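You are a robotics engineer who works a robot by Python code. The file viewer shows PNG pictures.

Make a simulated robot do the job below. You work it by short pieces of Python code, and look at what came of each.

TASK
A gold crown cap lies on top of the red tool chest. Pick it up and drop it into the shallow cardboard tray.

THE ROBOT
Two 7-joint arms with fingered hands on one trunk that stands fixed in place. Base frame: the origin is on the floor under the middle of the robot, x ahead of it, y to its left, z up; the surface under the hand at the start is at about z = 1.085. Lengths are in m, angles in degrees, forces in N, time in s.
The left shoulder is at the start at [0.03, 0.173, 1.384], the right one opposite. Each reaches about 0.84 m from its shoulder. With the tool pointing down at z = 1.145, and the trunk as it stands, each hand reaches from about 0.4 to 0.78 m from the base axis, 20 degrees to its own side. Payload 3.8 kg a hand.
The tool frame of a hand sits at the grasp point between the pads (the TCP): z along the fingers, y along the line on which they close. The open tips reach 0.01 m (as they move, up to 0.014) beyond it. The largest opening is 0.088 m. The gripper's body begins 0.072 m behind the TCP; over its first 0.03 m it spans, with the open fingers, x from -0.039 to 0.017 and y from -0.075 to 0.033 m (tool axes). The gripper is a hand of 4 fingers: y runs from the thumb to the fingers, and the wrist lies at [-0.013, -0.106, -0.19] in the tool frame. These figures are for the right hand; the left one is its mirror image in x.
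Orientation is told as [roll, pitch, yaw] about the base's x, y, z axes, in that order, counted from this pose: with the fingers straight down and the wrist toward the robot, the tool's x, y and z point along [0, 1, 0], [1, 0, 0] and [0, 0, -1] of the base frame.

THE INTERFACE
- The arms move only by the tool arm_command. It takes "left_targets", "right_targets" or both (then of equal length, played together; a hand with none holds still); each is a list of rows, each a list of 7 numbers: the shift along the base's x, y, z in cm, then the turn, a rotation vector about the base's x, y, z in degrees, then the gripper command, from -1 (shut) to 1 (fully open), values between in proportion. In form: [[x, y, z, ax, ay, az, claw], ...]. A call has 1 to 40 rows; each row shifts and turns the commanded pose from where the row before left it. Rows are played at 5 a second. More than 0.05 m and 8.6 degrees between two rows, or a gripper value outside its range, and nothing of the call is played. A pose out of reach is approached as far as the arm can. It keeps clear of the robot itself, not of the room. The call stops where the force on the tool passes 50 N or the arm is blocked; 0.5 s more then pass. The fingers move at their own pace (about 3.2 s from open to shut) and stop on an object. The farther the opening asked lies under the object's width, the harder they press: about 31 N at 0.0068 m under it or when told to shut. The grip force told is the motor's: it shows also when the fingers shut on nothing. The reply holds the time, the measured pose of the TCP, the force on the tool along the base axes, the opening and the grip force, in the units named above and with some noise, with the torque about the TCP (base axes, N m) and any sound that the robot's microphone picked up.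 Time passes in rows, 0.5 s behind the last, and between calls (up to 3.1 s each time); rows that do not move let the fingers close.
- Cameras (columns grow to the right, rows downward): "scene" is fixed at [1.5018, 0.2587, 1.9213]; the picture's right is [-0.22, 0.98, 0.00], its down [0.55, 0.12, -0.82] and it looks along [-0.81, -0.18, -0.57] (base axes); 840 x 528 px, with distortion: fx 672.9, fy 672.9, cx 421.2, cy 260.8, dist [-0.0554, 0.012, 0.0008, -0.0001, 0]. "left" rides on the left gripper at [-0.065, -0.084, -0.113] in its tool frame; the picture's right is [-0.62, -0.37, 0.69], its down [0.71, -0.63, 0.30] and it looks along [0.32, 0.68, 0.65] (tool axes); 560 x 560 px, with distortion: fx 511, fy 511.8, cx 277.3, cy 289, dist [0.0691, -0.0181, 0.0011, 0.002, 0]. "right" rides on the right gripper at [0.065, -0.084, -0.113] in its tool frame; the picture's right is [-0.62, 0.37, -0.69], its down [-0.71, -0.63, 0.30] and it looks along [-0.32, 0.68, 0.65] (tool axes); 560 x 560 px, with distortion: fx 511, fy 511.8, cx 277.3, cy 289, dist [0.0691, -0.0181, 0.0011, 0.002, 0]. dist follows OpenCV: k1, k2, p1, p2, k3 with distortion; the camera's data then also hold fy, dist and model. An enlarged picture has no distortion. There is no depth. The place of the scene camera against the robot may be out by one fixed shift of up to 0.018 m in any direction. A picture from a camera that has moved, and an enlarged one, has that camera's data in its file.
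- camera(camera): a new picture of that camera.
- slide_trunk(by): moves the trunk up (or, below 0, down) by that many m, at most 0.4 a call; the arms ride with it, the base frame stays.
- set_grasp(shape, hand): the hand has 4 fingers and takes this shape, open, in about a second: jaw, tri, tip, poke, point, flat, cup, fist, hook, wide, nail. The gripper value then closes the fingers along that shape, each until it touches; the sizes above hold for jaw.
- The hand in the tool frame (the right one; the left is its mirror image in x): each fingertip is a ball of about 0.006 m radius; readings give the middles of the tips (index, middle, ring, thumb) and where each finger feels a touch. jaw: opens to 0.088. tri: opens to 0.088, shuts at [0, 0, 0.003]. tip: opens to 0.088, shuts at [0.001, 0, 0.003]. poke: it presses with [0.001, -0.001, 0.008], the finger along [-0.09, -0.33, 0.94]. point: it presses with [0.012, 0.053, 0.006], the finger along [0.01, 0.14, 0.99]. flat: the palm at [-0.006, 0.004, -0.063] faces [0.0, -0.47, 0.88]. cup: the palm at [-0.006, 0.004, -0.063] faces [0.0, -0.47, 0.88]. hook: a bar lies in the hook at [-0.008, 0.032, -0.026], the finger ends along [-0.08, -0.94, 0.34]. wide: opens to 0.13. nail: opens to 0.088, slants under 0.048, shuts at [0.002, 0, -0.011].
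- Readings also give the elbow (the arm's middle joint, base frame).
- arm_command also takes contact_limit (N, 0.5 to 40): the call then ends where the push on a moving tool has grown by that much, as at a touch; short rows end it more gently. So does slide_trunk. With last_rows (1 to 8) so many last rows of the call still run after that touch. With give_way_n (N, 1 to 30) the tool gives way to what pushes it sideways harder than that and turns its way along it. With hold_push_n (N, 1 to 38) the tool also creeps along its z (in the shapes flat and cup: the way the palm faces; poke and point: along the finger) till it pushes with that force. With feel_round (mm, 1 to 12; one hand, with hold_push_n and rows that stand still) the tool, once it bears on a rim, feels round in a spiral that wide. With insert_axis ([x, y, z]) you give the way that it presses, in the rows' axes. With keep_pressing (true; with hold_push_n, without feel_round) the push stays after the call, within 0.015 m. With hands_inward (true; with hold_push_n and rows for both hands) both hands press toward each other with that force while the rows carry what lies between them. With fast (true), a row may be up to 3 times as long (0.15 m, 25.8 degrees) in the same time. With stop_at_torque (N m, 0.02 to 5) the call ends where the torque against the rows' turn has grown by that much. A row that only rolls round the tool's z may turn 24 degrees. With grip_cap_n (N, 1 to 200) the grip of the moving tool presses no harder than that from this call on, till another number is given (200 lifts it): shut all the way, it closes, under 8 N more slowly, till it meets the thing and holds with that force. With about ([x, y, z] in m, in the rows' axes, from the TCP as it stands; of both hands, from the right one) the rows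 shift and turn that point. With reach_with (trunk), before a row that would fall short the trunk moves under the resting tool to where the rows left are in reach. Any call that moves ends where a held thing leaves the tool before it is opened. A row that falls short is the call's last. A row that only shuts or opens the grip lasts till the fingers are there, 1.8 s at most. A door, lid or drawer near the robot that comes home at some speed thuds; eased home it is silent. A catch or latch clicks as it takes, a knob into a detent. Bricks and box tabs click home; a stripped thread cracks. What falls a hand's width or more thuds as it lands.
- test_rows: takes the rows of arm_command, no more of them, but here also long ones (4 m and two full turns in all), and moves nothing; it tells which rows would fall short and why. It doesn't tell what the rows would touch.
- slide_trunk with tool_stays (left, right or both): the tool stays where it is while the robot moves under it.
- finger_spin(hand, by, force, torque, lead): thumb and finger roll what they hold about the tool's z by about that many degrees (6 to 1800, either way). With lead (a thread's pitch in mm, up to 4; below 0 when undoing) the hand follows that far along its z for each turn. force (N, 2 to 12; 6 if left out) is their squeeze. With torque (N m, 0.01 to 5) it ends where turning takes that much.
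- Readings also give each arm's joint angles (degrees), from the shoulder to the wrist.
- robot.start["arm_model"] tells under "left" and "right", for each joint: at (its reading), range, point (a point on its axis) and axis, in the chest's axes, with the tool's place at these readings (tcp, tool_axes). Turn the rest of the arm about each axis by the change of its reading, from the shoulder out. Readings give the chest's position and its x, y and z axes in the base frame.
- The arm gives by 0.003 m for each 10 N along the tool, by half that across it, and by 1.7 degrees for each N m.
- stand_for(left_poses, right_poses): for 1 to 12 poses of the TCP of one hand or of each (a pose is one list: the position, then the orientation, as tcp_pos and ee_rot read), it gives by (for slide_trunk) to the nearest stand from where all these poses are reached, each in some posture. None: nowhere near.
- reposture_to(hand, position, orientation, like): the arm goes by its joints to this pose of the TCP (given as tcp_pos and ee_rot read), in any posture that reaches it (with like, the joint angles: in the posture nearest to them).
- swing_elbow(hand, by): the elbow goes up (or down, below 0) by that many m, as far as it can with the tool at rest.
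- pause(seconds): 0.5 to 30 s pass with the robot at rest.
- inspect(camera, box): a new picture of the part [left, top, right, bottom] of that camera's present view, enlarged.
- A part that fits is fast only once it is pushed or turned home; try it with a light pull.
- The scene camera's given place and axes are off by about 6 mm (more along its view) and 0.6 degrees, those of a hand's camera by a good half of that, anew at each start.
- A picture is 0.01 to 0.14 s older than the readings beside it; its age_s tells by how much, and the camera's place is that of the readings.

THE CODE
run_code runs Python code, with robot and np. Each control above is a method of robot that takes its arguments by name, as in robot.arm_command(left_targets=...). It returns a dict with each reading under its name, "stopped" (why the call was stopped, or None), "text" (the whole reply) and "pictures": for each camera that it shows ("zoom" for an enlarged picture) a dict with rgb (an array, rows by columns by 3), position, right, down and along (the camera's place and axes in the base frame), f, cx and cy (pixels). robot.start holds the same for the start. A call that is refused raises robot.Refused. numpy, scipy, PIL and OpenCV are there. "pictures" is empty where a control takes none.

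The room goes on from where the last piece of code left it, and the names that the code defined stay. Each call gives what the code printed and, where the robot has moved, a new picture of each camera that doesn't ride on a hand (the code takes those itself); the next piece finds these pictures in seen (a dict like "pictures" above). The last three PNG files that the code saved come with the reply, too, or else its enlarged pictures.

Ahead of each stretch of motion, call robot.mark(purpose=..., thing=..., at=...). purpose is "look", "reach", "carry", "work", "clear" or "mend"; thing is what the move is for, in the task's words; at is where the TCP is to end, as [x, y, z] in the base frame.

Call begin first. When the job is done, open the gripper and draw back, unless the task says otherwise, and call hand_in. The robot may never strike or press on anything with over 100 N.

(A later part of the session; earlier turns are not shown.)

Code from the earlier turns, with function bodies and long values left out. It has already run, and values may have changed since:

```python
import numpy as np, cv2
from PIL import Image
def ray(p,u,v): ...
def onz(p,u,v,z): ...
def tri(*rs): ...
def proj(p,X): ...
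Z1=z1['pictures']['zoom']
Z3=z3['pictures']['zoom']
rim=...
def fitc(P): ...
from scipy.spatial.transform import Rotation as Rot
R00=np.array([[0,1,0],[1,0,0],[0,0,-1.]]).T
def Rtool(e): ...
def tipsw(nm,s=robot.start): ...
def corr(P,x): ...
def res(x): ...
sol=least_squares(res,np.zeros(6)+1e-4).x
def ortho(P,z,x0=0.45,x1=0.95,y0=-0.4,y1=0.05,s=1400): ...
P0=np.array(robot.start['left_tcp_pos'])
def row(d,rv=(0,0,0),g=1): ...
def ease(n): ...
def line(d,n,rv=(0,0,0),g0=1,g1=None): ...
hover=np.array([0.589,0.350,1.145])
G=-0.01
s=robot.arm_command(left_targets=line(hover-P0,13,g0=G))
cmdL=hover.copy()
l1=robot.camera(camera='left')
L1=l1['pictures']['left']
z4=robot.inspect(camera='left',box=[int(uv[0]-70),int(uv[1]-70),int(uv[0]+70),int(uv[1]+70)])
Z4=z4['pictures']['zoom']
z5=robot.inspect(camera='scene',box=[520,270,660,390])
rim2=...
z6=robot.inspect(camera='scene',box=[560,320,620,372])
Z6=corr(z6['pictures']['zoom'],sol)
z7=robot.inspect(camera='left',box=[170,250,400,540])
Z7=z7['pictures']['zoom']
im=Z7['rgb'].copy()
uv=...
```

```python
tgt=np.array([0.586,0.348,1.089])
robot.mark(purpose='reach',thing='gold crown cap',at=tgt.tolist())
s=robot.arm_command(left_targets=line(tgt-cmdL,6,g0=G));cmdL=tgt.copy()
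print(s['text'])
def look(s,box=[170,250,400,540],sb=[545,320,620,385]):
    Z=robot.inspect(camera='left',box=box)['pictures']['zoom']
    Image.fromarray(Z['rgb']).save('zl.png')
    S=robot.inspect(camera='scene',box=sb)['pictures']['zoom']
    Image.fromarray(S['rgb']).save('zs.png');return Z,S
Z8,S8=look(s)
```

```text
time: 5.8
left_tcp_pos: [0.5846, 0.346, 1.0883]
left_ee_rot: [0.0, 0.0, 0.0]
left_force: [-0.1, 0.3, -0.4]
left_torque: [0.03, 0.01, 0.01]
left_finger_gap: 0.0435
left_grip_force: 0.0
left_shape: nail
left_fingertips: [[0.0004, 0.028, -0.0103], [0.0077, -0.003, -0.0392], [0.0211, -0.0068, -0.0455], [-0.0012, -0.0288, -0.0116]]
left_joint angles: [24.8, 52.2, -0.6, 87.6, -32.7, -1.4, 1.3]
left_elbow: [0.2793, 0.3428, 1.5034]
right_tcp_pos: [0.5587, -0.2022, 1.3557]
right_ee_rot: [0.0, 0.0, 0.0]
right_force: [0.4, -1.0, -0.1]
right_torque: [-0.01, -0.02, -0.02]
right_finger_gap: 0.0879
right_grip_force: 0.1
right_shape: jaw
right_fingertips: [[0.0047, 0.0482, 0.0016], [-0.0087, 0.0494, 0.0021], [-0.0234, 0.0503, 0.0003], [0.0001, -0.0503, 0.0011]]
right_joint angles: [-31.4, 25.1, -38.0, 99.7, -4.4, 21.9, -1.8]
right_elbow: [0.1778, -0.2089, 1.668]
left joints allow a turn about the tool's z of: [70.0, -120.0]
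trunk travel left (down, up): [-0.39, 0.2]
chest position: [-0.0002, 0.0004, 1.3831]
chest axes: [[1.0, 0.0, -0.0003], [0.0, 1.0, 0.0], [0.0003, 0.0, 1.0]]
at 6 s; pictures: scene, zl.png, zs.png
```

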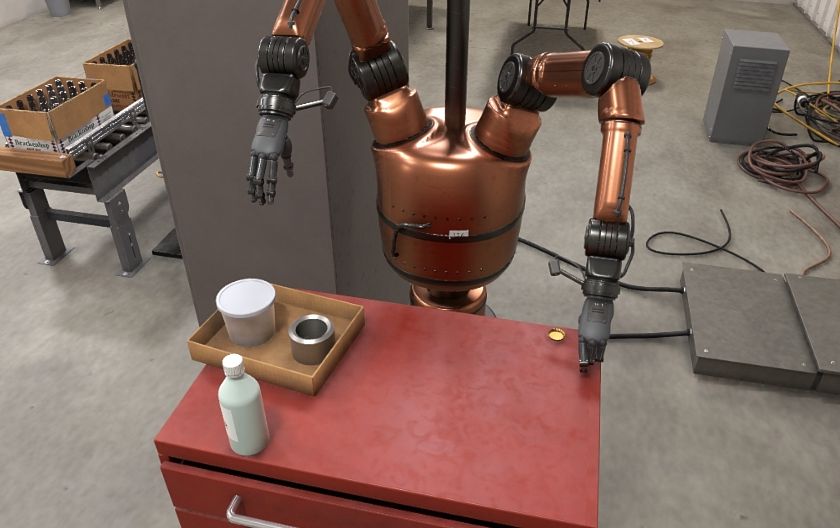

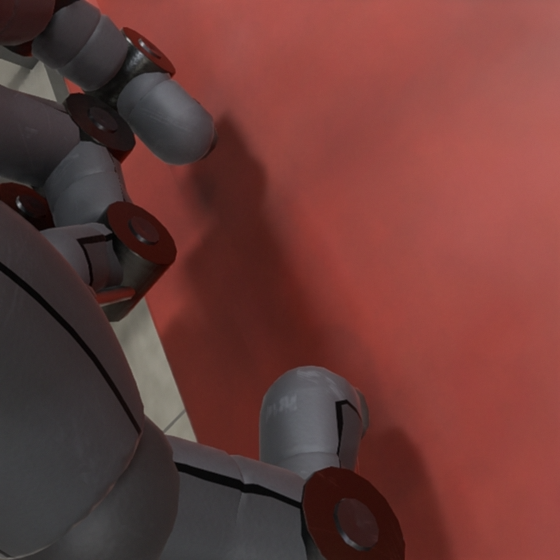

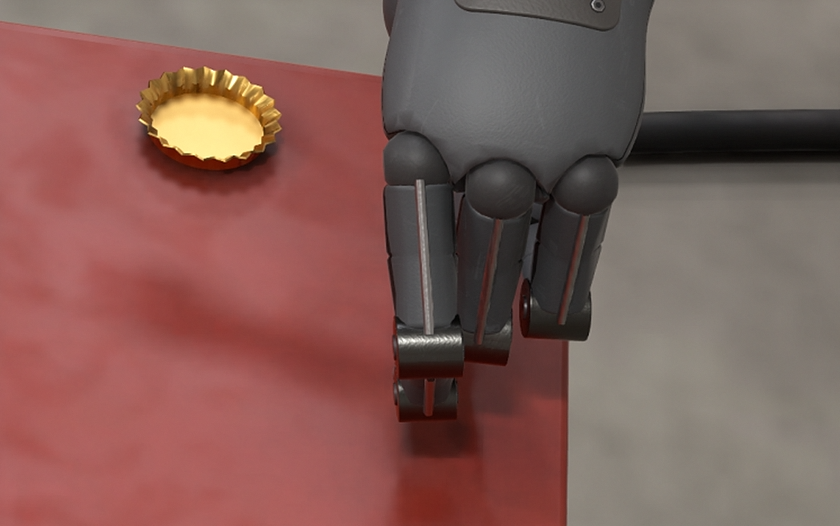

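```python
l2=robot.camera(camera='left');L2=l2['pictures']['left'];Image.fromarray(L2['rgb']).save('l.png');print(L2['position'])
z9=robot.inspect(camera='scene',box=[526,312,586,358]);Z9=corr(z9['pictures']['zoom'],sol)
Image.fromarray(Z9['rgb']).save('z9.png')
S8c=corr(S8,sol)
print('new',onz(S8c,210,114,1.091),'old',onz(corr(Z1,sol),421,257,1.091))
print('edge',onz(S8c,0,22,1.085),onz(S8c,380,76,1.085),onz(S8c,567,400,1.085))
print(proj(L2,onz(S8c,210,114,1.091)))
```

```text
[0.5015 0.2802 1.2027]
new [0.5266 0.299  1.091 ] old [0.5851 0.3473 1.091 ]
edge [0.4972 0.2489 1.085 ] [0.4969 0.3373 1.085 ] [0.5974 0.3805 1.085 ]
[586.4826 462.4752]
at 6 s; pictures: l.png, z9.png
```

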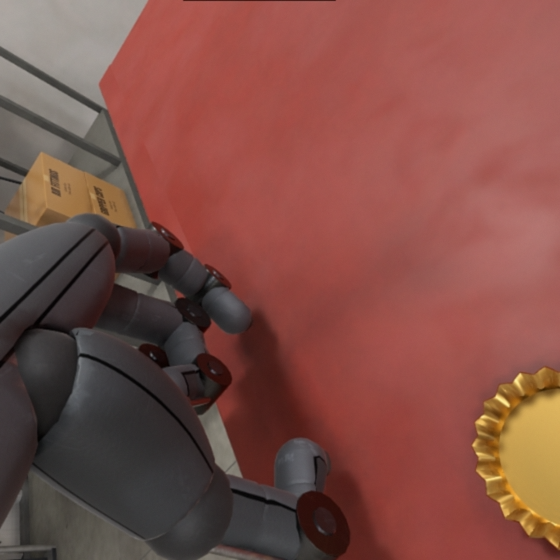

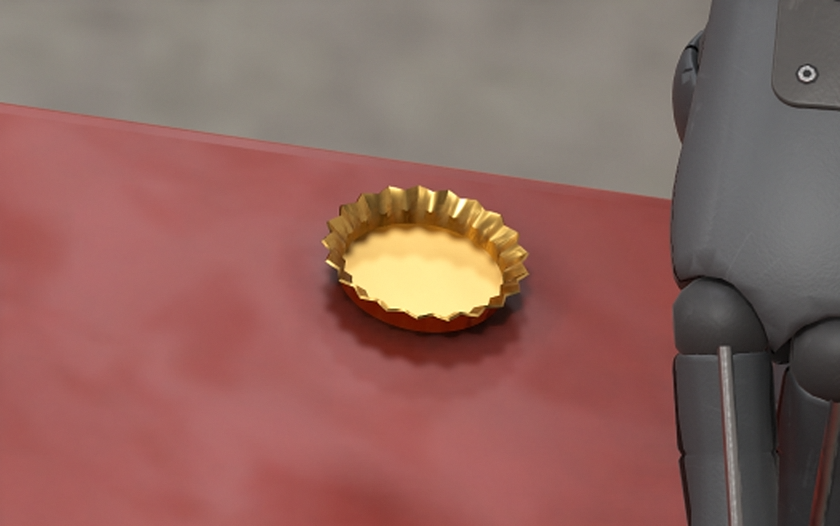

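```python
z10=robot.inspect(camera='left',box=[360,355,560,555]);Z10=z10['pictures']['zoom'];Image.fromarray(Z10['rgb']).resize((1120,1120),Image.BICUBIC).save('z10.png')
c2=np.array([0.5275,0.2997,1.089])
for yaw in(-45,-55,-65):
    rows=[row([0,0,0.03]),row(c2-cmdL,(0,0,yaw)),row([0,0,-0.04]),row([0,0,0.1]),row([0.07,-0.455,0.02]),row([0,0,-0.1])]
    print(yaw,robot.test_rows(left_targets=rows)['text'])
```

```text
-45 every row is in reach
left fingertips at the last pose, as now bent (base frame): [[0.616, -0.175, 1.111], [0.6, -0.147, 1.139], [0.607, -0.136, 1.146], [0.575, -0.135, 1.112]]
-55 every row is in reach
left fingertips at the last pose, as now bent (base frame): [[0.612, -0.178, 1.111], [0.601, -0.148, 1.139], [0.61, -0.138, 1.146], [0.579, -0.132, 1.112]]
-65 every row is in reach
left fingertips at the last pose, as now bent (base frame): [[0.608, -0.181, 1.111], [0.602, -0.149, 1.139], [0.613, -0.141, 1.146], [0.583, -0.129, 1.112]]
at 6 s; pictures: scene, z10.png
```

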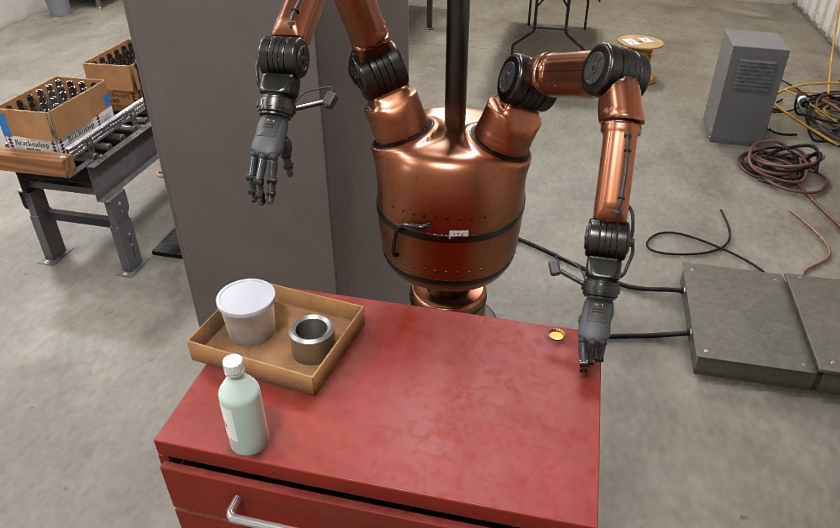

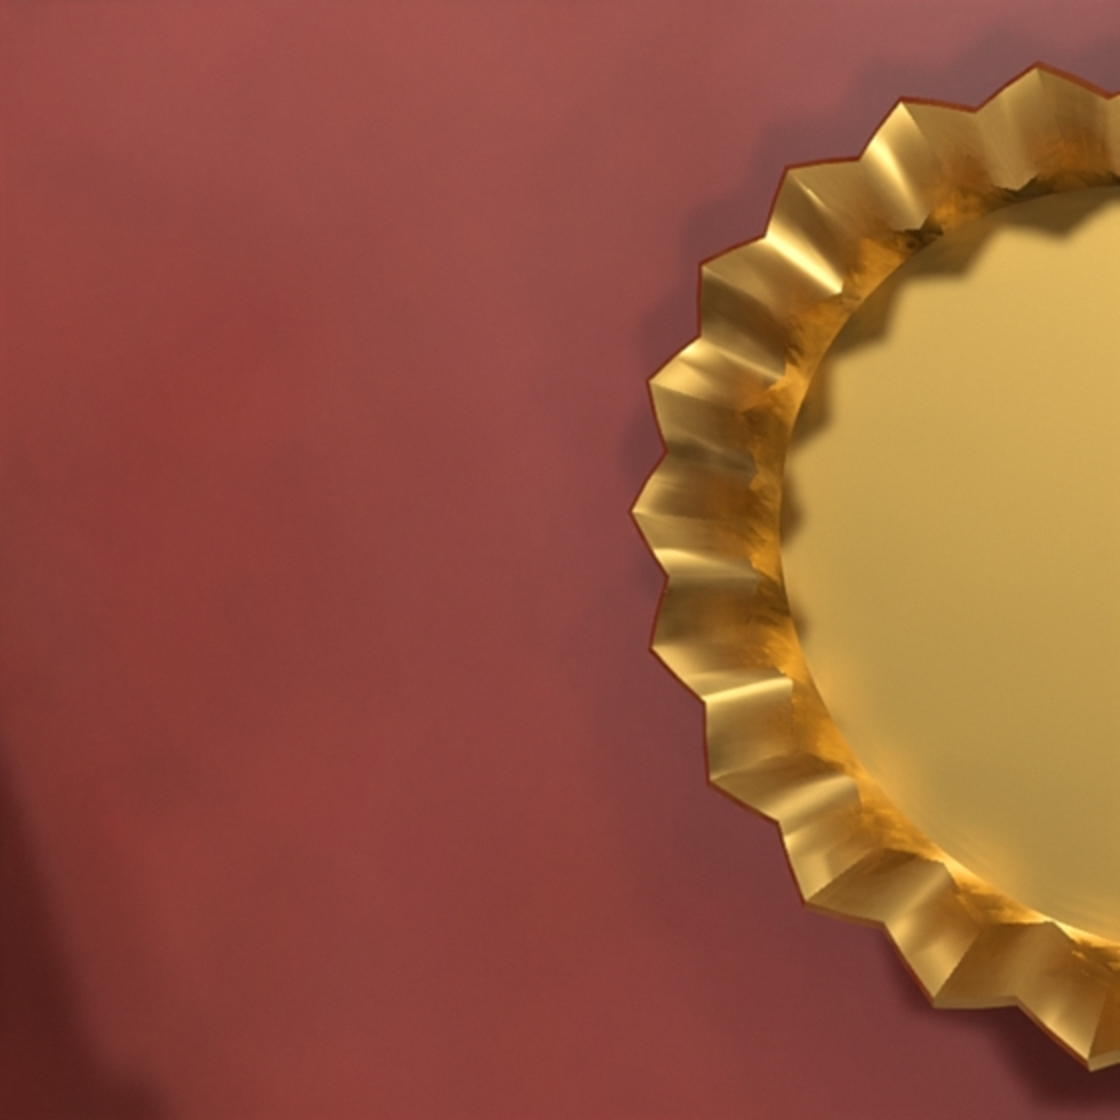

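```python
rim3=[(1038,63),(901,98),(786,167),(699,263),(648,381),(630,512),(650,649),(708,783),(804,905),(934,1006),(1090,1071)]
for h in(1.088,1.091,1.094):print(h,fitc([onz(Z10,u/2,v/2,h) for u,v in rim3]))
def path(pts,yaws,g):
    return [row(pts[i+1]-pts[i],(0,0,yaws[i+1]-yaws[i]),g) for i in range(len(pts)-1)]
tgt=np.array([0.528,0.300,1.112]);n=10
e=ease(n);t=np.linspace(0,1,n+1)
pts=[np.r_[cmdL[:2]+(tgt-cmdL)[:2]*e[i], cmdL[2]+(tgt[2]-cmdL[2])*e[i]+0.022*np.sin(np.pi*t[i])] for i in range(n+1)]
G=0.06
robot.mark(purpose='mend',thing='gold crown cap',at=tgt.tolist())
s=robot.arm_command(left_targets=path(pts,-55*e,G));cmdL=tgt.copy()
print(s['text'])
Z11,S11=look(s,box=[170,250,440,520],sb=[520,295,595,360]);print(Z11['position'])
```

```text
1.088 (array([0.5312, 0.3022]), np.float64(0.034281261802765695), np.float64(3.5917839830866975e-05))
1.091 (array([0.5304, 0.3016]), np.float64(0.0333846289744562), np.float64(3.49784019974759e-05))
1.094 (array([0.5296, 0.3011]), np.float64(0.03248799614612055), np.float64(3.403896416405471e-05))
time: 8.2
left_tcp_pos: [0.5263, 0.2998, 1.1124]
left_ee_rot: [0.0, -0.1, -55.2]
left_force: [-0.8, 1.4, 0.4]
left_torque: [0.02, -0.01, -0.01]
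left_finger_gap: 0.0462
left_grip_force: 0.1
left_shape: nail
left_fingertips: [[0.0005, 0.0297, -0.0106], [0.0077, -0.003, -0.0392], [0.0211, -0.0068, -0.0455], [-0.0007, -0.0285, -0.011]]
left_joint angles: [60.2, 63.8, 55.1, 85.2, -44.2, 40.5, -58.8]
left_elbow: [0.2036, 0.4459, 1.416]
right_tcp_pos: [0.5587, -0.2019, 1.3557]
right_ee_rot: [0.0, 0.0, 0.0]
right_force: [0.4, 0.2, -1.2]
right_torque: [0.01, -0.03, -0.03]
right_finger_gap: 0.0879
right_grip_force: 0.0
right_shape: jaw
right_fingertips: [[0.0047, 0.0482, 0.0016], [-0.0087, 0.0494, 0.0021], [-0.0234, 0.0503, 0.0003], [0.0001, -0.0503, 0.0011]]
right_joint angles: [-31.4, 25.1, -38.0, 99.7, -4.5, 21.9, -1.8]
right_elbow: [0.1778, -0.2089, 1.668]
left joints allow a turn about the tool's z of: [120.0, -250.0]
trunk travel left (down, up): [-0.39, 0.2]
chest position: [-0.0002, 0.0007, 1.383]
chest axes: [[1.0, 0.0, -0.0003], [0.0, 1.0, -0.0002], [0.0003, 0.0002, 1.0]]
[0.4255 0.3316 1.2262]
at 8 s; pictures: scene, zl.png, zs.png
```

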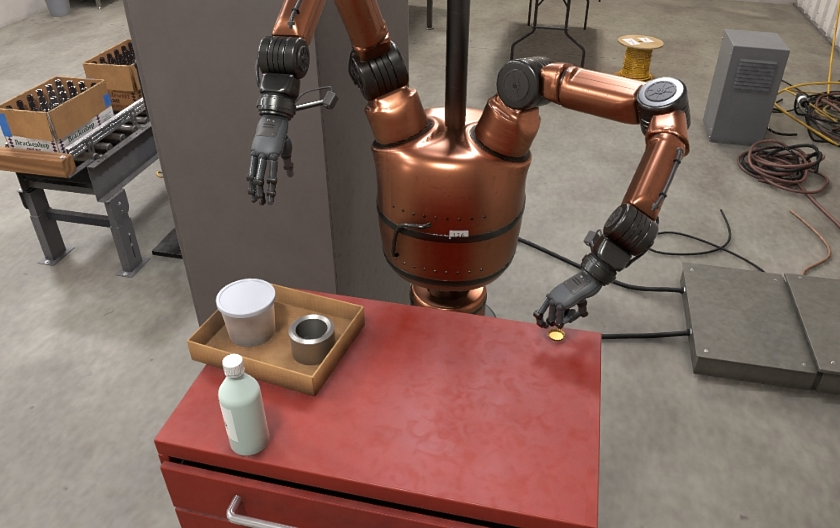

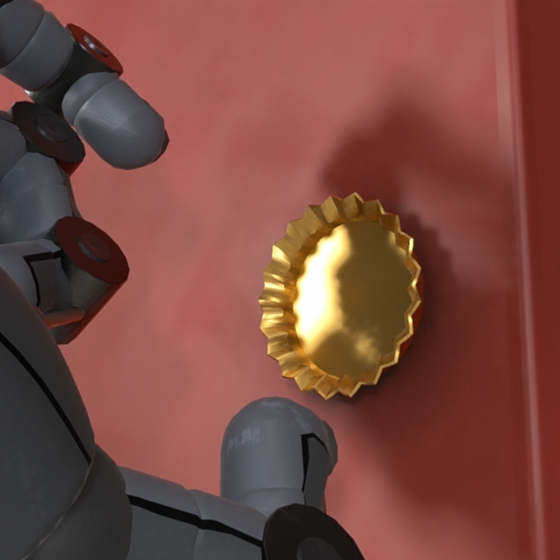

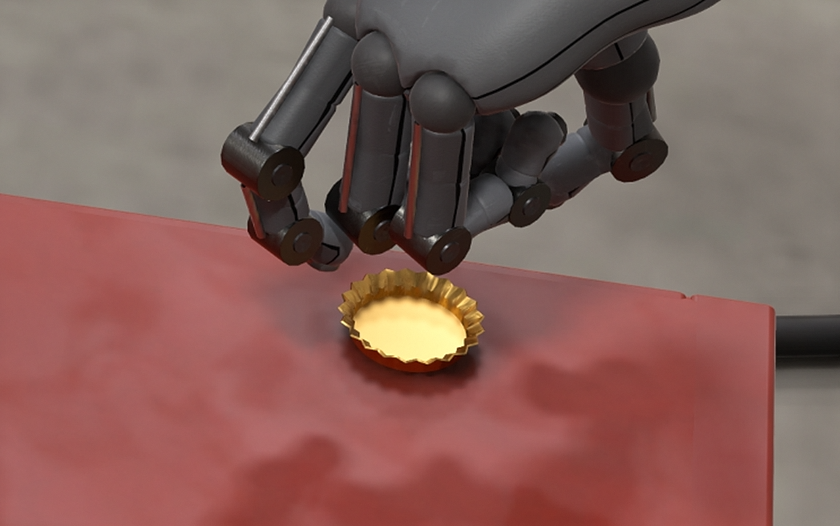

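```python
rim4=[(332,195),(356,192),(379,199),(398,215),(413,238),(421,266),(421,298),(415,331),(398,361),(376,384),(350,396),(326,399),(302,391),(283,376),(268,354),(260,329),(258,301),(263,273),(273,246),(289,222),(309,205)]
for h in(1.088,1.091,1.094):print(h,fitc([onz(Z11,u,v,h) for u,v in rim4]))
e2=fitc([onz(Z11,u,v,1.091) for u,v in rim4])[0];e1=np.array([0.5304,0.3016])
Rz=Rot.from_euler('z',-55,degrees=True).as_matrix()[:2,:2]
o=np.linalg.solve(np.eye(2)-Rz,e1-e2);print('offset',o,'cap',e1-o)
print('tcp by cam',Z11['position'][:2]+Rz@np.array([0.0845,0.0665]),Z11['position'][:2]+Rz@np.array([0.084,0.065]))
print(tipsw('left',s))
```

```text
1.088 (array([0.5357, 0.2963]), np.float64(0.03405838446139295), np.float64(0.00010656570438254423))
1.091 (array([0.5333, 0.2971]), np.float64(0.033319056289282556), np.float64(0.00010425241123386008))
1.094 (array([0.5309, 0.2978]), np.float64(0.03257972811718129), np.float64(0.00010193911808518394))
offset [0.0029 0.005 ] cap [0.5275 0.2966]
tcp by cam [0.5284 0.3005] [0.5269 0.3001]
[array([0.5437, 0.2757, 1.1231]), array([0.5309, 0.3067, 1.1516]), array([0.5397, 0.3175, 1.1579]), array([0.5094, 0.3228, 1.1234])]
at 8 s; pictures: none, as the robot has not moved
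```

```python
tgt=np.array([0.5283,0.298,1.087])
robot.mark(purpose='reach',thing='gold crown cap',at=tgt.tolist())
s=robot.arm_command(left_targets=line(tgt-cmdL,5,g0=G),contact_limit=3);cmdL=tgt.copy()
def brief(s): print(s['stopped'],'\n'.join(x for x in s['text'].split('\n') if not x.startswith(('right_','chest','trunk'))))
brief(s)
Z12,S12=look(s,box=[170,250,440,520],sb=[520,295,595,360]);print(Z12['position'])
```

```text
None time: 10.5
left_tcp_pos: [0.5262, 0.298, 1.0881]
left_ee_rot: [0.0, -0.1, -55.2]
left_force: [-0.4, 0.5, 0.1]
left_torque: [-0.04, -0.05, 0.01]
left_finger_gap: 0.0462
left_grip_force: 0.0
left_shape: nail
left_fingertips: [[0.0005, 0.0297, -0.0106], [0.0077, -0.003, -0.0392], [0.0211, -0.0068, -0.0455], [-0.0007, -0.0285, -0.011]]
left_joint angles: [59.7, 66.4, 53.4, 84.1, -45.1, 38.7, -59.8]
left_elbow: [0.2088, 0.4439, 1.4001]
left joints allow a turn about the tool's z of: [90.0, -240.0]
[0.4254 0.3291 1.202 ]
at 10 s; pictures: scene, zl.png, zs.png
```

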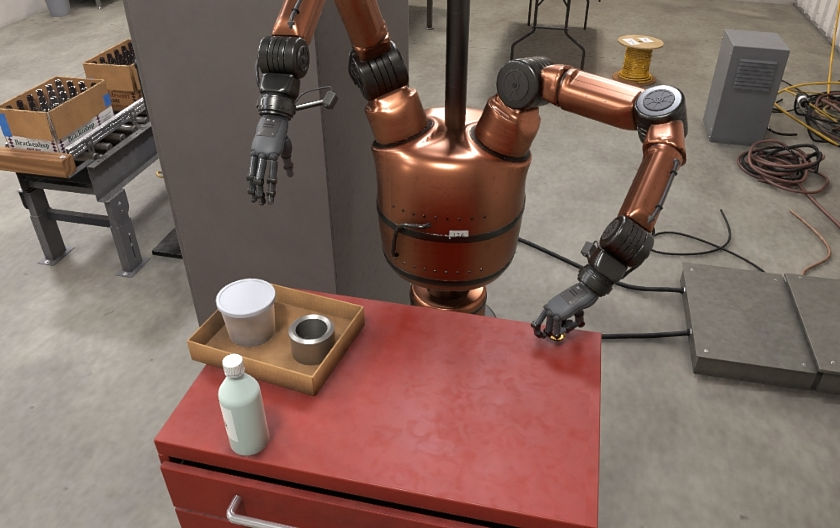

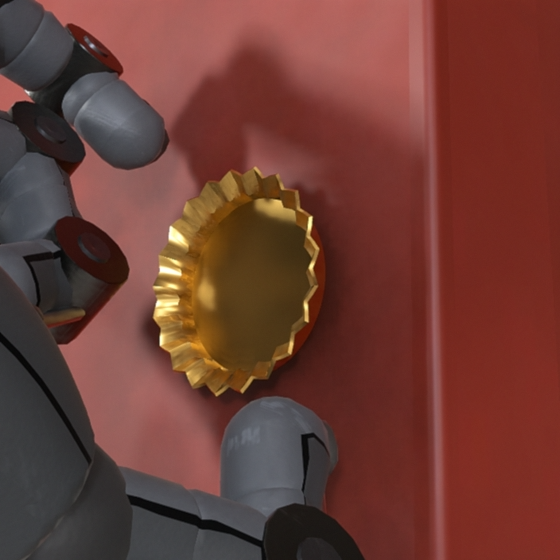

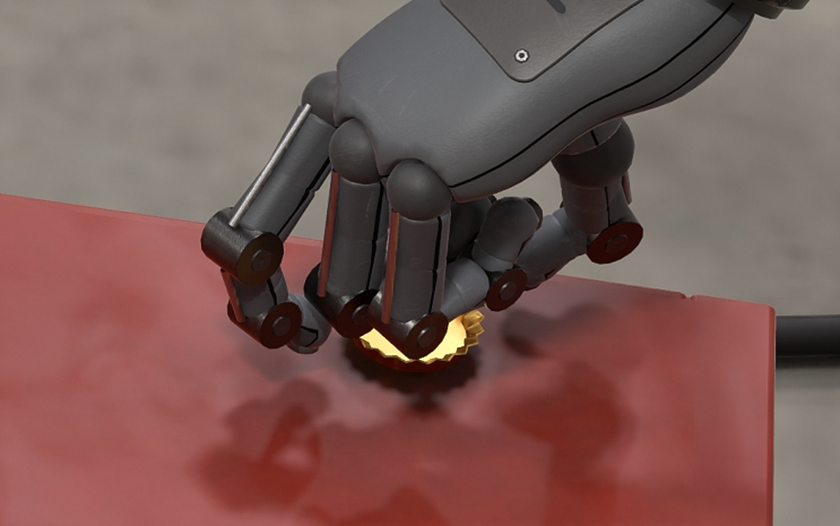

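```python
robot.mark(purpose='reach',thing='gold crown cap',at=[0.528,0.298,1.079])
s=robot.arm_command(left_targets=[row([0,0,0],g=G)]*6,hold_push_n=3)
brief(s)
Z13,S13=look(s,box=[150,250,420,520],sb=[520,295,595,360]);print(Z13['position'])
```

```text
None time: 12.0
left_tcp_pos: [0.528, 0.2986, 1.0814]
left_ee_rot: [0.0, -0.1, -54.9]
left_force: [0.5, 0.1, -0.3]
left_mean force: [-0.04, 0.16, -0.24]
left_torque: [-0.01, 0.02, -0.01]
left_finger_gap: 0.0462
left_grip_force: 0.1
left_shape: nail
left_fingertips: [[0.0005, 0.0297, -0.0106], [0.0077, -0.003, -0.0392], [0.0211, -0.0068, -0.0455], [-0.0007, -0.0285, -0.011]]
left_joint angles: [59.6, 67.2, 52.9, 83.6, -45.3, 38.4, -60.3]
left_elbow: [0.2099, 0.4421, 1.3973]
left joints allow a turn about the tool's z of: [80.0, -240.0]
[0.4254 0.3297 1.1939]
at 12 s; pictures: scene, zl.png, zs.png
```

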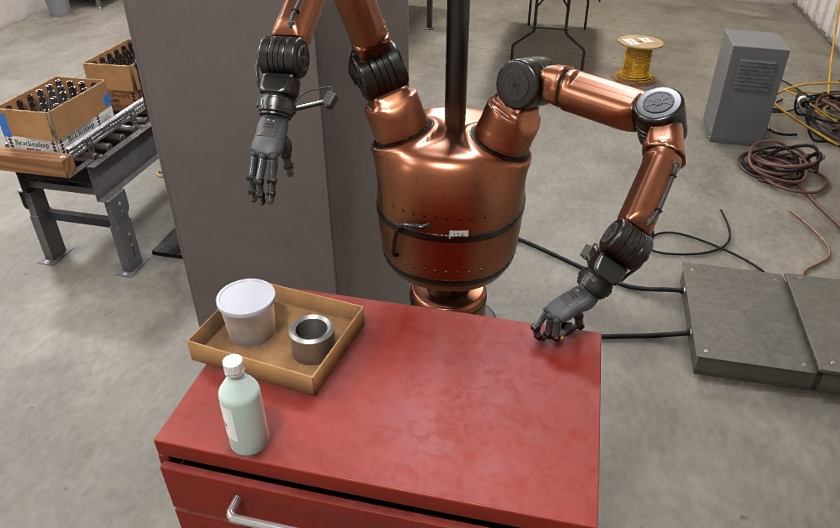

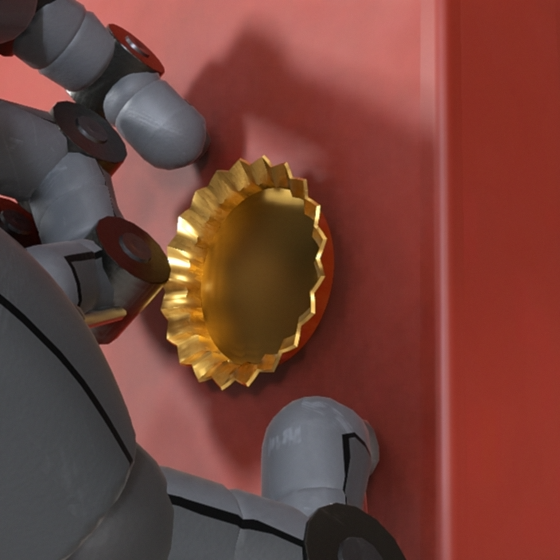

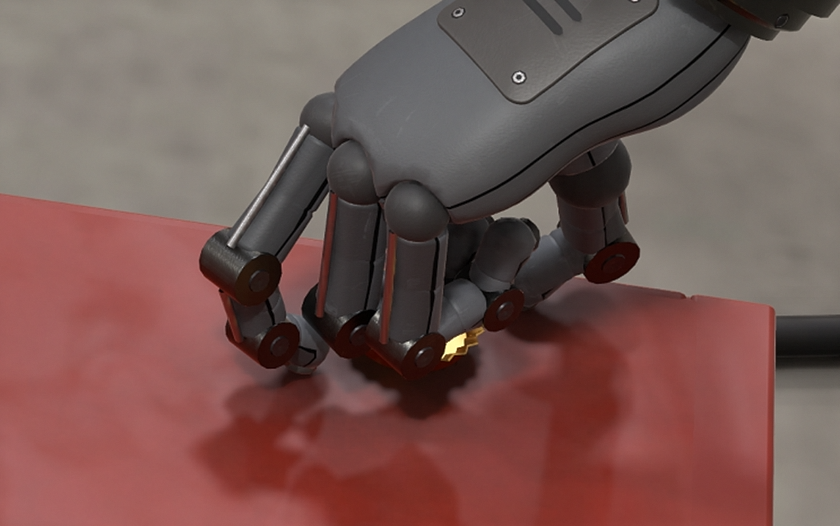

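```python
s=robot.arm_command(left_targets=[row([0,0,0],g=G)]*6,hold_push_n=3)
brief(s)
if s['left_force'][2]>1.8:
    s=robot.arm_command(left_targets=[row([0,0,0],g=-1)]*3,hold_push_n=3,grip_cap_n=5)
    brief(s)
Z13,S13=look(s,box=[150,250,420,520],sb=[520,295,595,360]);print(Z13['position'])
```

```text
None time: 13.4
left_tcp_pos: [0.5276, 0.2964, 1.0808]
left_ee_rot: [0.0, 0.0, -54.9]
left_force: [-0.9, -0.6, 3.6]
left_mean force: [-0.43, -0.17, 3.15]
left_torque: [0.05, 0.06, 0.03]
left_finger_gap: 0.0465
left_grip_force: 0.0
left_shape: nail
left_fingertips: [[0.0005, 0.0297, -0.0106], [0.0077, -0.003, -0.0392], [0.0211, -0.0068, -0.0455], [0.0001, -0.0294, -0.0109]]
left_touch: [-, -, -, [0.0026, -0.026, -0.0036]]
left_joint angles: [59.5, 67.1, 52.8, 83.7, -45.3, 38.2, -60.1]
left_elbow: [0.2096, 0.4417, 1.3991]
left joints allow a turn about the tool's z of: [80.0, -230.0]
None time: 15.4
left_tcp_pos: [0.527, 0.2988, 1.0798]
left_ee_rot: [0.0, -0.1, -54.9]
left_force: [0.3, -0.6, 2.6]
left_mean force: [0.63, -0.61, 2.38]
left_torque: [-0.02, -0.01, 0.01]
left_finger_gap: 0.0249
left_grip_force: 4.9
left_shape: nail
left_fingertips: [[-0.002, 0.0175, -0.0111], [0.0072, -0.0027, -0.0472], [0.0211, -0.0048, -0.0516], [-0.0019, -0.0202, -0.0123]]
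left_touch: [[-0.003, 0.0138, -0.0105], -, -, [-0.0021, -0.016, -0.0104]]
left_joint angles: [59.6, 67.4, 52.8, 83.5, -45.2, 38.3, -60.4]
left_elbow: [0.2077, 0.443, 1.3962]
left joints allow a turn about the tool's z of: [80.0, -230.0]
[0.4257 0.3286 1.1927]
at 15 s; pictures: scene, zl.png, zs.png
```

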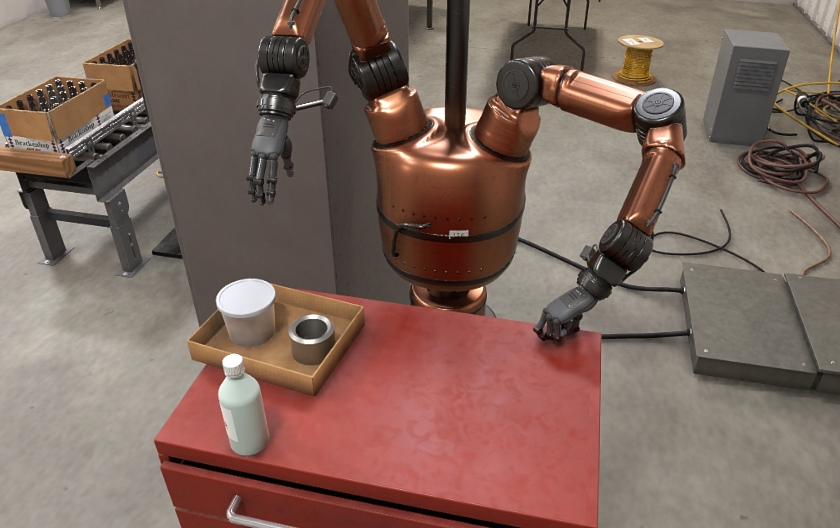

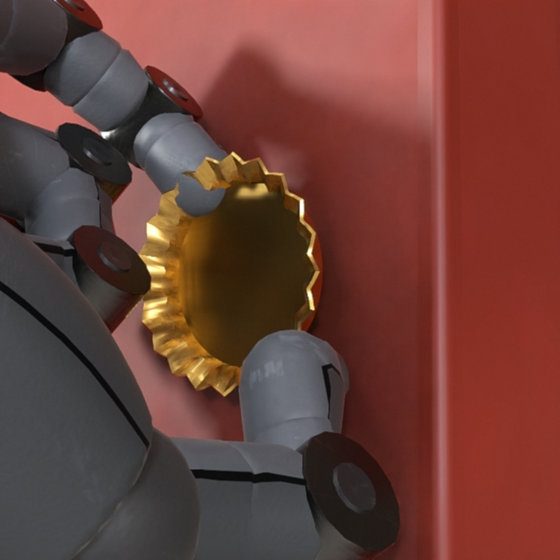

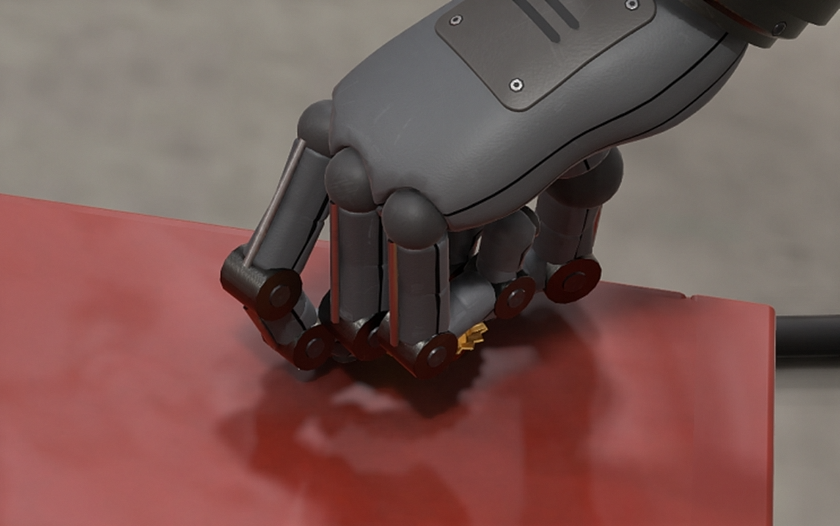

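```python
T=np.array([0.5275,0.298,1.0795]);Rt=Rtool([0,0,-55]);Sc=corr(S13,sol)
def ontool(u,v,xt):
    o,d=ray(Sc,u,v);o=Rt.T@(o-T);d=Rt.T@d;return o+d*(xt-o[0])/d[0]
for nm,u,v,xt in[('idx PIP',279,296,0.006),('idx DIP',315,348,0.005),('ring PIP',436,355,0.029),('ring DIP',515,297,0.028),('thumb',578,279,0.003)]:print(nm,ontool(u,v,xt))
robot.mark(purpose='carry',thing='gold crown cap',at=[0.528,0.298,1.12])
s=robot.arm_command(left_targets=[row([0,0,0.008],g=-1)]*5)
brief(s)
Z14,S14=look(s,box=[150,250,420,520],sb=[520,285,595,350]);print(Z14['position'])
```

```text
idx PIP [ 0.006   0.0403 -0.036 ]
idx DIP [ 0.005   0.0279 -0.0157]
ring PIP [ 0.029   0.0128 -0.0282]
ring DIP [ 0.028  -0.0069 -0.038 ]
thumb [ 0.003  -0.0439 -0.0114]
None time: 16.8
left_tcp_pos: [0.5253, 0.2977, 1.1187]
left_ee_rot: [0.0, -0.1, -55.1]
left_force: [-0.1, -0.1, -0.2]
left_torque: [0.04, -0.02, 0.01]
left_finger_gap: 0.0246
left_grip_force: 4.9
left_shape: nail
left_fingertips: [[-0.002, 0.0175, -0.0111], [0.0075, -0.0023, -0.0476], [0.0217, -0.0039, -0.0542], [-0.0019, -0.0202, -0.0123]]
left_touch: [[-0.002, 0.0136, -0.0117], -, -, [-0.0016, -0.0163, -0.01]]
left_joint angles: [59.9, 62.5, 54.7, 86.2, -43.1, 40.0, -58.6]
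left_elbow: [0.2045, 0.4417, 1.4248]
left joints allow a turn about the tool's z of: [120.0, -250.0]
[0.4237 0.3297 1.2331]
at 17 s; pictures: scene, zl.png, zs.png
```

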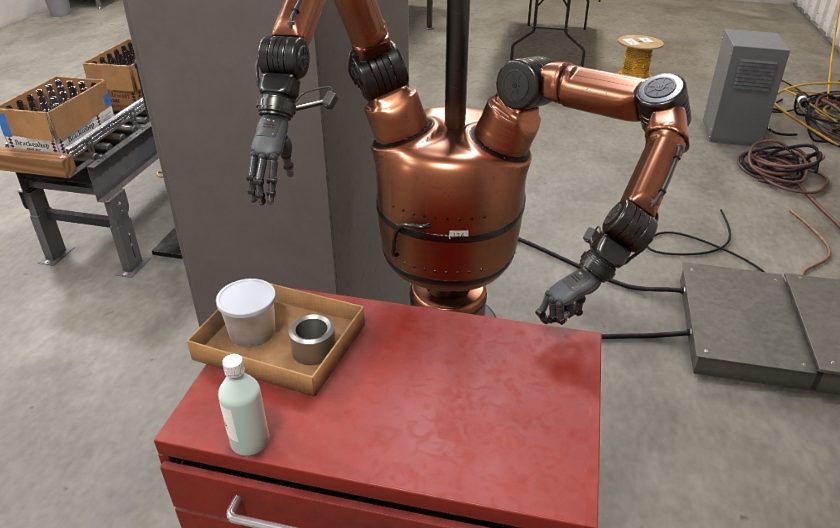

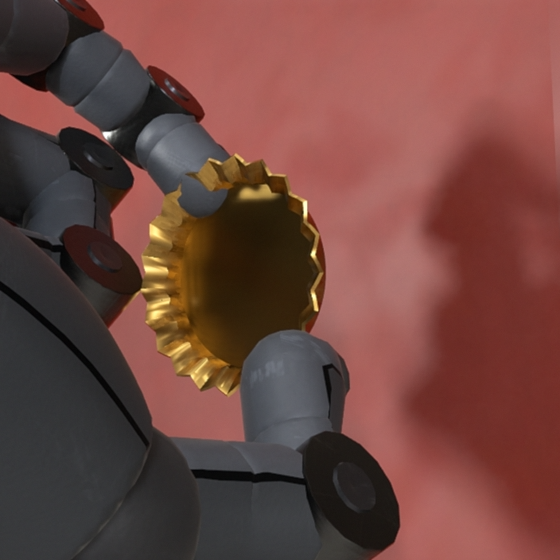

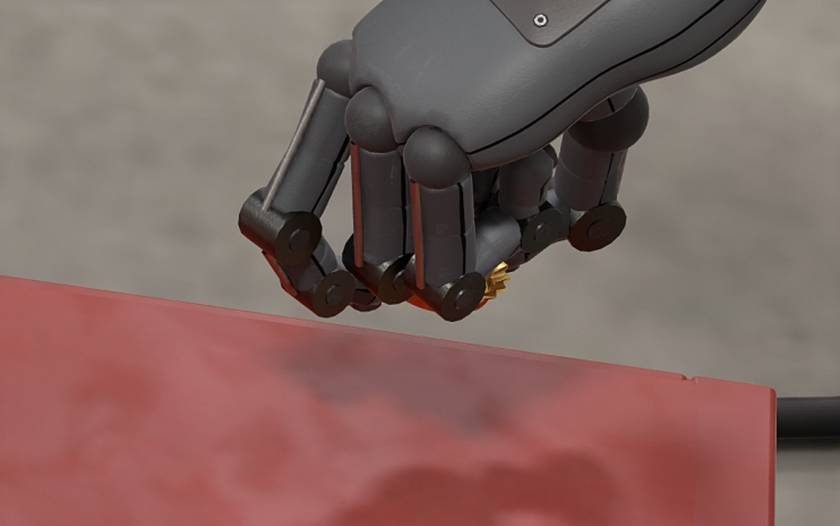

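```python
sph=np.array([(-.002,.028,-.011,.007),(0,.037,-.017,.009),(-.002,.046,-.036,.011),(.023,.018,-.028,.011),(.01,.02,-.026,.011),(.022,-.006,-.037,.009),(-.004,-.052,-.013,.011),(-.012,-.05,-.02,.011),(-.002,-.028,-.012,.007),(-.002,-.001,-.011,.017),(-.005,-.04,-.05,.016),(.025,.02,-.065,.014),(-.003,.025,-.07,.012)])
C=np.array([0.573,-0.056]);u1=np.array([0.990,-0.138]);u2=np.array([-0.138,-0.990])
def clear(T,yaw):
    W=T+sph[:,:3]@Rtool([0,0,yaw]).T;r=sph[:,3];o=[]
    for dist,top in[((W[:,:2]-C)@u1-0.003,1.131),((W[:,:2]-C)@u2-0.003,1.131),(np.linalg.norm(W[:,:2]-[0.666,-0.121],axis=1)-0.04,1.14),(np.linalg.norm(W[:,:2]-[0.643,-0.252],axis=1)-0.053,1.172)]:
        o.append((np.hypot(np.maximum(dist,0),np.maximum(W[:,2]-top,0))-r).min())
    return np.array(o)
for z in(1.10,1.11):
  for yaw in(-55,-65,-75,-85,-95):
    b_=max(((clear(np.array([x,y,z]),yaw).min(),x,y) for x in np.arange(.58,.62,.002) for y in np.arange(-.19,-.11,.002)))
    print(z,yaw,np.array(b_),clear(np.array([b_[1],b_[2],z]),yaw))
```

```text
1.1 -55 [-0.0064  0.61   -0.156 ] [-0.0064  0.0446 -0.0057 -0.0062]
1.1 -65 [-0.0052  0.606  -0.154 ] [-0.005   0.037  -0.0027 -0.0052]
1.1 -75 [-0.0024  0.604  -0.152 ] [-0.0006  0.0305 -0.0024 -0.0018]
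1.1 -85 [ 0.0022  0.6    -0.154 ] [0.0034 0.0295 0.0022 0.0022]
1.1 -95 [ 0.0077  0.596  -0.158 ] [0.0083 0.0321 0.0089 0.0077]
1.11 -55 [-0.0064  0.61   -0.156 ] [-0.0064  0.0446 -0.0057 -0.0062]
1.11 -65 [-0.004  0.608 -0.152] [-0.0033  0.0348 -0.0032 -0.004 ]
1.11 -75 [-0.0009  0.604  -0.15  ] [-0.0009  0.0285  0.0001  0.    ]
1.11 -85 [ 0.0031  0.6    -0.152 ] [0.0031 0.0276 0.0034 0.0038]
1.11 -95 [ 0.008  0.596 -0.156] [0.008  0.0301 0.0091 0.0091]
at 17 s; pictures: none, as the robot has not moved
```

```python
for z in(1.10,1.11,1.12,1.13):
  for yaw in(-90,-95,-100,-105):
    b_=max(((clear(np.array([x,y,z]),yaw).min(),x,y) for x in np.arange(.58,.62,.001) for y in np.arange(-.19,-.11,.002)))
    print(z,yaw,np.array(b_),clear(np.array([b_[1],b_[2],z]),yaw))
cmdL=np.array([0.5265,0.298,1.119])
tgt=np.array([0.595,-0.153,1.165]);n=22
e=ease(n);t=np.linspace(0,1,n+1);ez=np.clip(t/0.5,0,1);ez=1-(1-ez)**2
pts=[np.r_[cmdL[:2]+(tgt-cmdL)[:2]*e[i], cmdL[2]+(tgt[2]-cmdL[2])*ez[i]] for i in range(n+1)]
carry=path(pts,-43*e,-1)
print(robot.test_rows(left_targets=carry+[row([0,0,-0.02],g=-1)]*3)['text'])
```

```text
1.1 -90 [ 0.0048  0.597  -0.156 ] [0.0048 0.0308 0.0062 0.0053]
1.1 -95 [ 0.0077  0.596  -0.158 ] [0.0083 0.0321 0.0089 0.0077]
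1.1 -100 [ 0.0102  0.594  -0.156 ] [0.0104 0.03   0.0103 0.0102]
1.1 -105 [ 0.011  0.593 -0.154] [0.0115 0.0282 0.011  0.0116]
1.11 -90 [ 0.0055  0.598  -0.154 ] [0.0055 0.0286 0.0061 0.0061]
1.11 -95 [ 0.0084  0.597  -0.156 ] [0.009  0.03   0.0084 0.0084]
1.11 -100 [ 0.0104  0.594  -0.156 ] [0.0104 0.03   0.0115 0.0104]
1.11 -105 [ 0.0115  0.593  -0.154 ] [0.0115 0.0282 0.0122 0.0118]
1.12 -90 [ 0.0094  0.601  -0.146 ] [0.0094 0.0204 0.0094 0.0104]
1.12 -95 [ 0.0113  0.599  -0.15  ] [0.012  0.0238 0.0113 0.0113]
1.12 -100 [ 0.0138  0.596  -0.154 ] [0.0138 0.0278 0.0147 0.0138]
1.12 -105 [ 0.0134  0.596  -0.15  ] [0.0139 0.0239 0.0134 0.0171]
1.13 -90 [ 0.0139  0.6    -0.142 ] [0.0144 0.019  0.0139 0.0142]
1.13 -95 [ 0.0161  0.598  -0.144 ] [0.0161 0.0204 0.0162 0.0166]
1.13 -100 [ 0.0167  0.598  -0.146 ] [0.0167 0.0218 0.0167 0.0181]
1.13 -105 [ 0.0154  0.597  -0.142 ] [0.0154 0.0183 0.0158 0.0252]
left hand would fall short: row 21, 23, 25 (row 21: the arm is stretched; short by 0.006 m and 1.0 degrees; no clear posture reaches the last pose from here; it does with the tool turned by [-4.0, -30.0, 0.0] degrees about the base axes; with reach_with the robot looks for a place from which the rows are in reach)
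left fingertips at the last pose, as now bent (base frame): [[0.591, -0.169, 1.115], [0.603, -0.152, 1.152], [0.617, -0.152, 1.158], [0.596, -0.133, 1.116]]
at 17 s; pictures: scene
```

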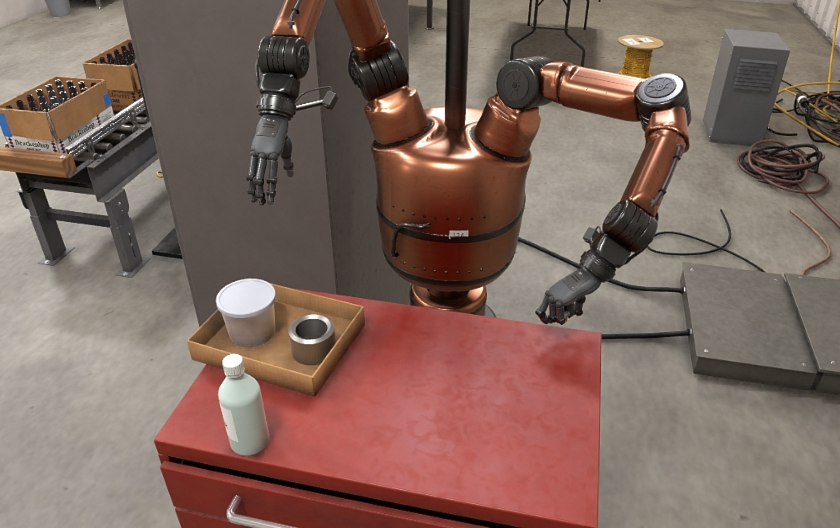

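```python
def Rw(yaw,lean): return Rot.from_rotvec([0,lean,0],degrees=True)*Rot.from_rotvec([0,0,yaw],degrees=True)
def clear2(T,Rm):
    W=T+sph[:,:3]@(Rm@R00).T;r=sph[:,3];o=[]
    for dist,top in[((W[:,:2]-C)@u1-0.003,1.131),((W[:,:2]-C)@u2-0.003,1.131),(np.linalg.norm(W[:,:2]-ringc,axis=1)-0.04,1.14),(np.linalg.norm(W[:,:2]-tubc,axis=1)-0.053,1.172)]:
        o.append((np.hypot(np.maximum(dist,0),np.maximum(W[:,2]-top,0))-r).min())
    return np.array(o)
ringc=np.array([0.666,-0.121]);tubc=np.array([0.643,-0.252])
def mkcarry(tgt,yaw,lean,n=22):
    e=ease(n);t=np.linspace(0,1,n+1);ez=np.clip(t/0.5,0,1);ez=1-(1-ez)**2
    pts=[np.r_[cmdL[:2]+(tgt-cmdL)[:2]*e[i], cmdL[2]+(tgt[2]-cmdL[2])*ez[i]] for i in range(n+1)]
    rv=(Rw(yaw,lean)*Rw(-55,0).inv()).as_rotvec(degrees=True)
    return [row(pts[i+1]-pts[i],rv*(e[i+1]-e[i]),-1) for i in range(n)]
for lean in(-6,-10,-14):
  for yaw in(-96,-101):
    Rm=Rw(yaw,lean).as_matrix();z=1.105
    b_=max(((clear2(np.array([x,y,z]),Rm).min(),x,y) for x in np.arange(.58,.62,.001) for y in np.arange(-.19,-.11,.002)))
    print(lean,yaw,np.array(b_),clear2(np.array([b_[1],b_[2],z]),Rm))
    print(robot.test_rows(left_targets=mkcarry(np.array([b_[1],b_[2],1.16]),yaw,lean)+[row([0,0,-0.02],g=-1)]*3)['text'].split('\n')[0])
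```

```text
-6 -96 [ 0.0092  0.599  -0.156 ] [0.0098 0.0298 0.0092 0.0103]
every row is in reach
-6 -101 [ 0.0115  0.597  -0.156 ] [0.0122 0.0298 0.0117 0.0115]
left hand would fall short: row 25 (row 25: the arm is stretched; short by 0.02 m and 0.0 degrees; the last pose is in reach with the trunk moved by -0.05 m; with reach_with the robot looks for a place from which the rows are in reach)
-10 -96 [ 0.0101  0.601  -0.156 ] [0.0105 0.0296 0.0101 0.0106]
every row is in reach
-10 -101 [ 0.0126  0.599  -0.156 ] [0.0128 0.0296 0.0126 0.0126]
every row is in reach
-14 -96 [ 0.0109  0.603  -0.156 ] [0.0112 0.0295 0.0111 0.0109]
every row is in reach
-14 -101 [ 0.0135  0.601  -0.156 ] [0.0135 0.0295 0.0136 0.0139]
every row is in reach
at 17 s; pictures: scene
```

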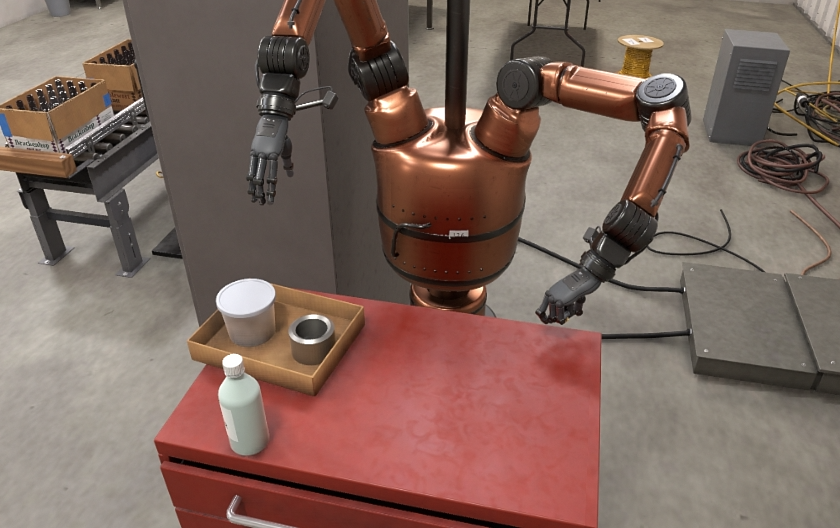

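```python
tgt=np.array([0.600,-0.154,1.16])
rows=mkcarry(tgt,-100,-12,n=20)
tt=robot.test_rows(left_targets=rows+[row([0,0,-0.02],g=-1)]*3)['text'];print(tt)
if tt.startswith('every'):
    robot.mark(purpose='carry',thing='gold crown cap',at=[0.600,-0.154,1.102])
    s=robot.arm_command(left_targets=rows);cmdL=tgt.copy();brief(s)
    L3=robot.camera(camera='left')['pictures']['left'];R3=robot.camera(camera='right')['pictures']['right']
    S15=robot.inspect(camera='scene',box=[230,230,430,390])['pictures']['zoom']
    Image.fromarray(L3['rgb']).resize((1120,1120),Image.BICUBIC).save('l.png');Image.fromarray(R3['rgb']).save('r.png');Image.fromarray(S15['rgb']).save('zs.png')
```

```text
every row is in reach
left fingertips at the last pose, as now bent (base frame): [[0.593, -0.17, 1.109], [0.597, -0.153, 1.148], [0.61, -0.153, 1.157], [0.599, -0.134, 1.111]]
None time: 21.4
left_tcp_pos: [0.5998, -0.1523, 1.1608]
left_ee_rot: [11.8, 1.9, -99.8]
left_force: [0.3, 0.0, -0.3]
left_torque: [0.0, -0.01, -0.04]
left_finger_gap: 0.0245
left_grip_force: 4.3
left_shape: nail
left_fingertips: [[-0.002, 0.0175, -0.0111], [0.0075, -0.0023, -0.0476], [0.0217, -0.0039, -0.0542], [-0.0019, -0.0202, -0.0123]]
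left_touch: [[-0.0026, 0.0132, -0.011], -, -, [-0.0007, -0.0165, -0.0096]]
left_joint angles: [-2.8, 88.8, 55.1, 42.2, -49.3, 55.6, -71.3]
left_elbow: [0.3506, 0.1266, 1.3876]
left joints allow a turn about the tool's z of: [10.0, -30.0]
at 21 s; pictures: scene, l.png, r.png, zs.png
```

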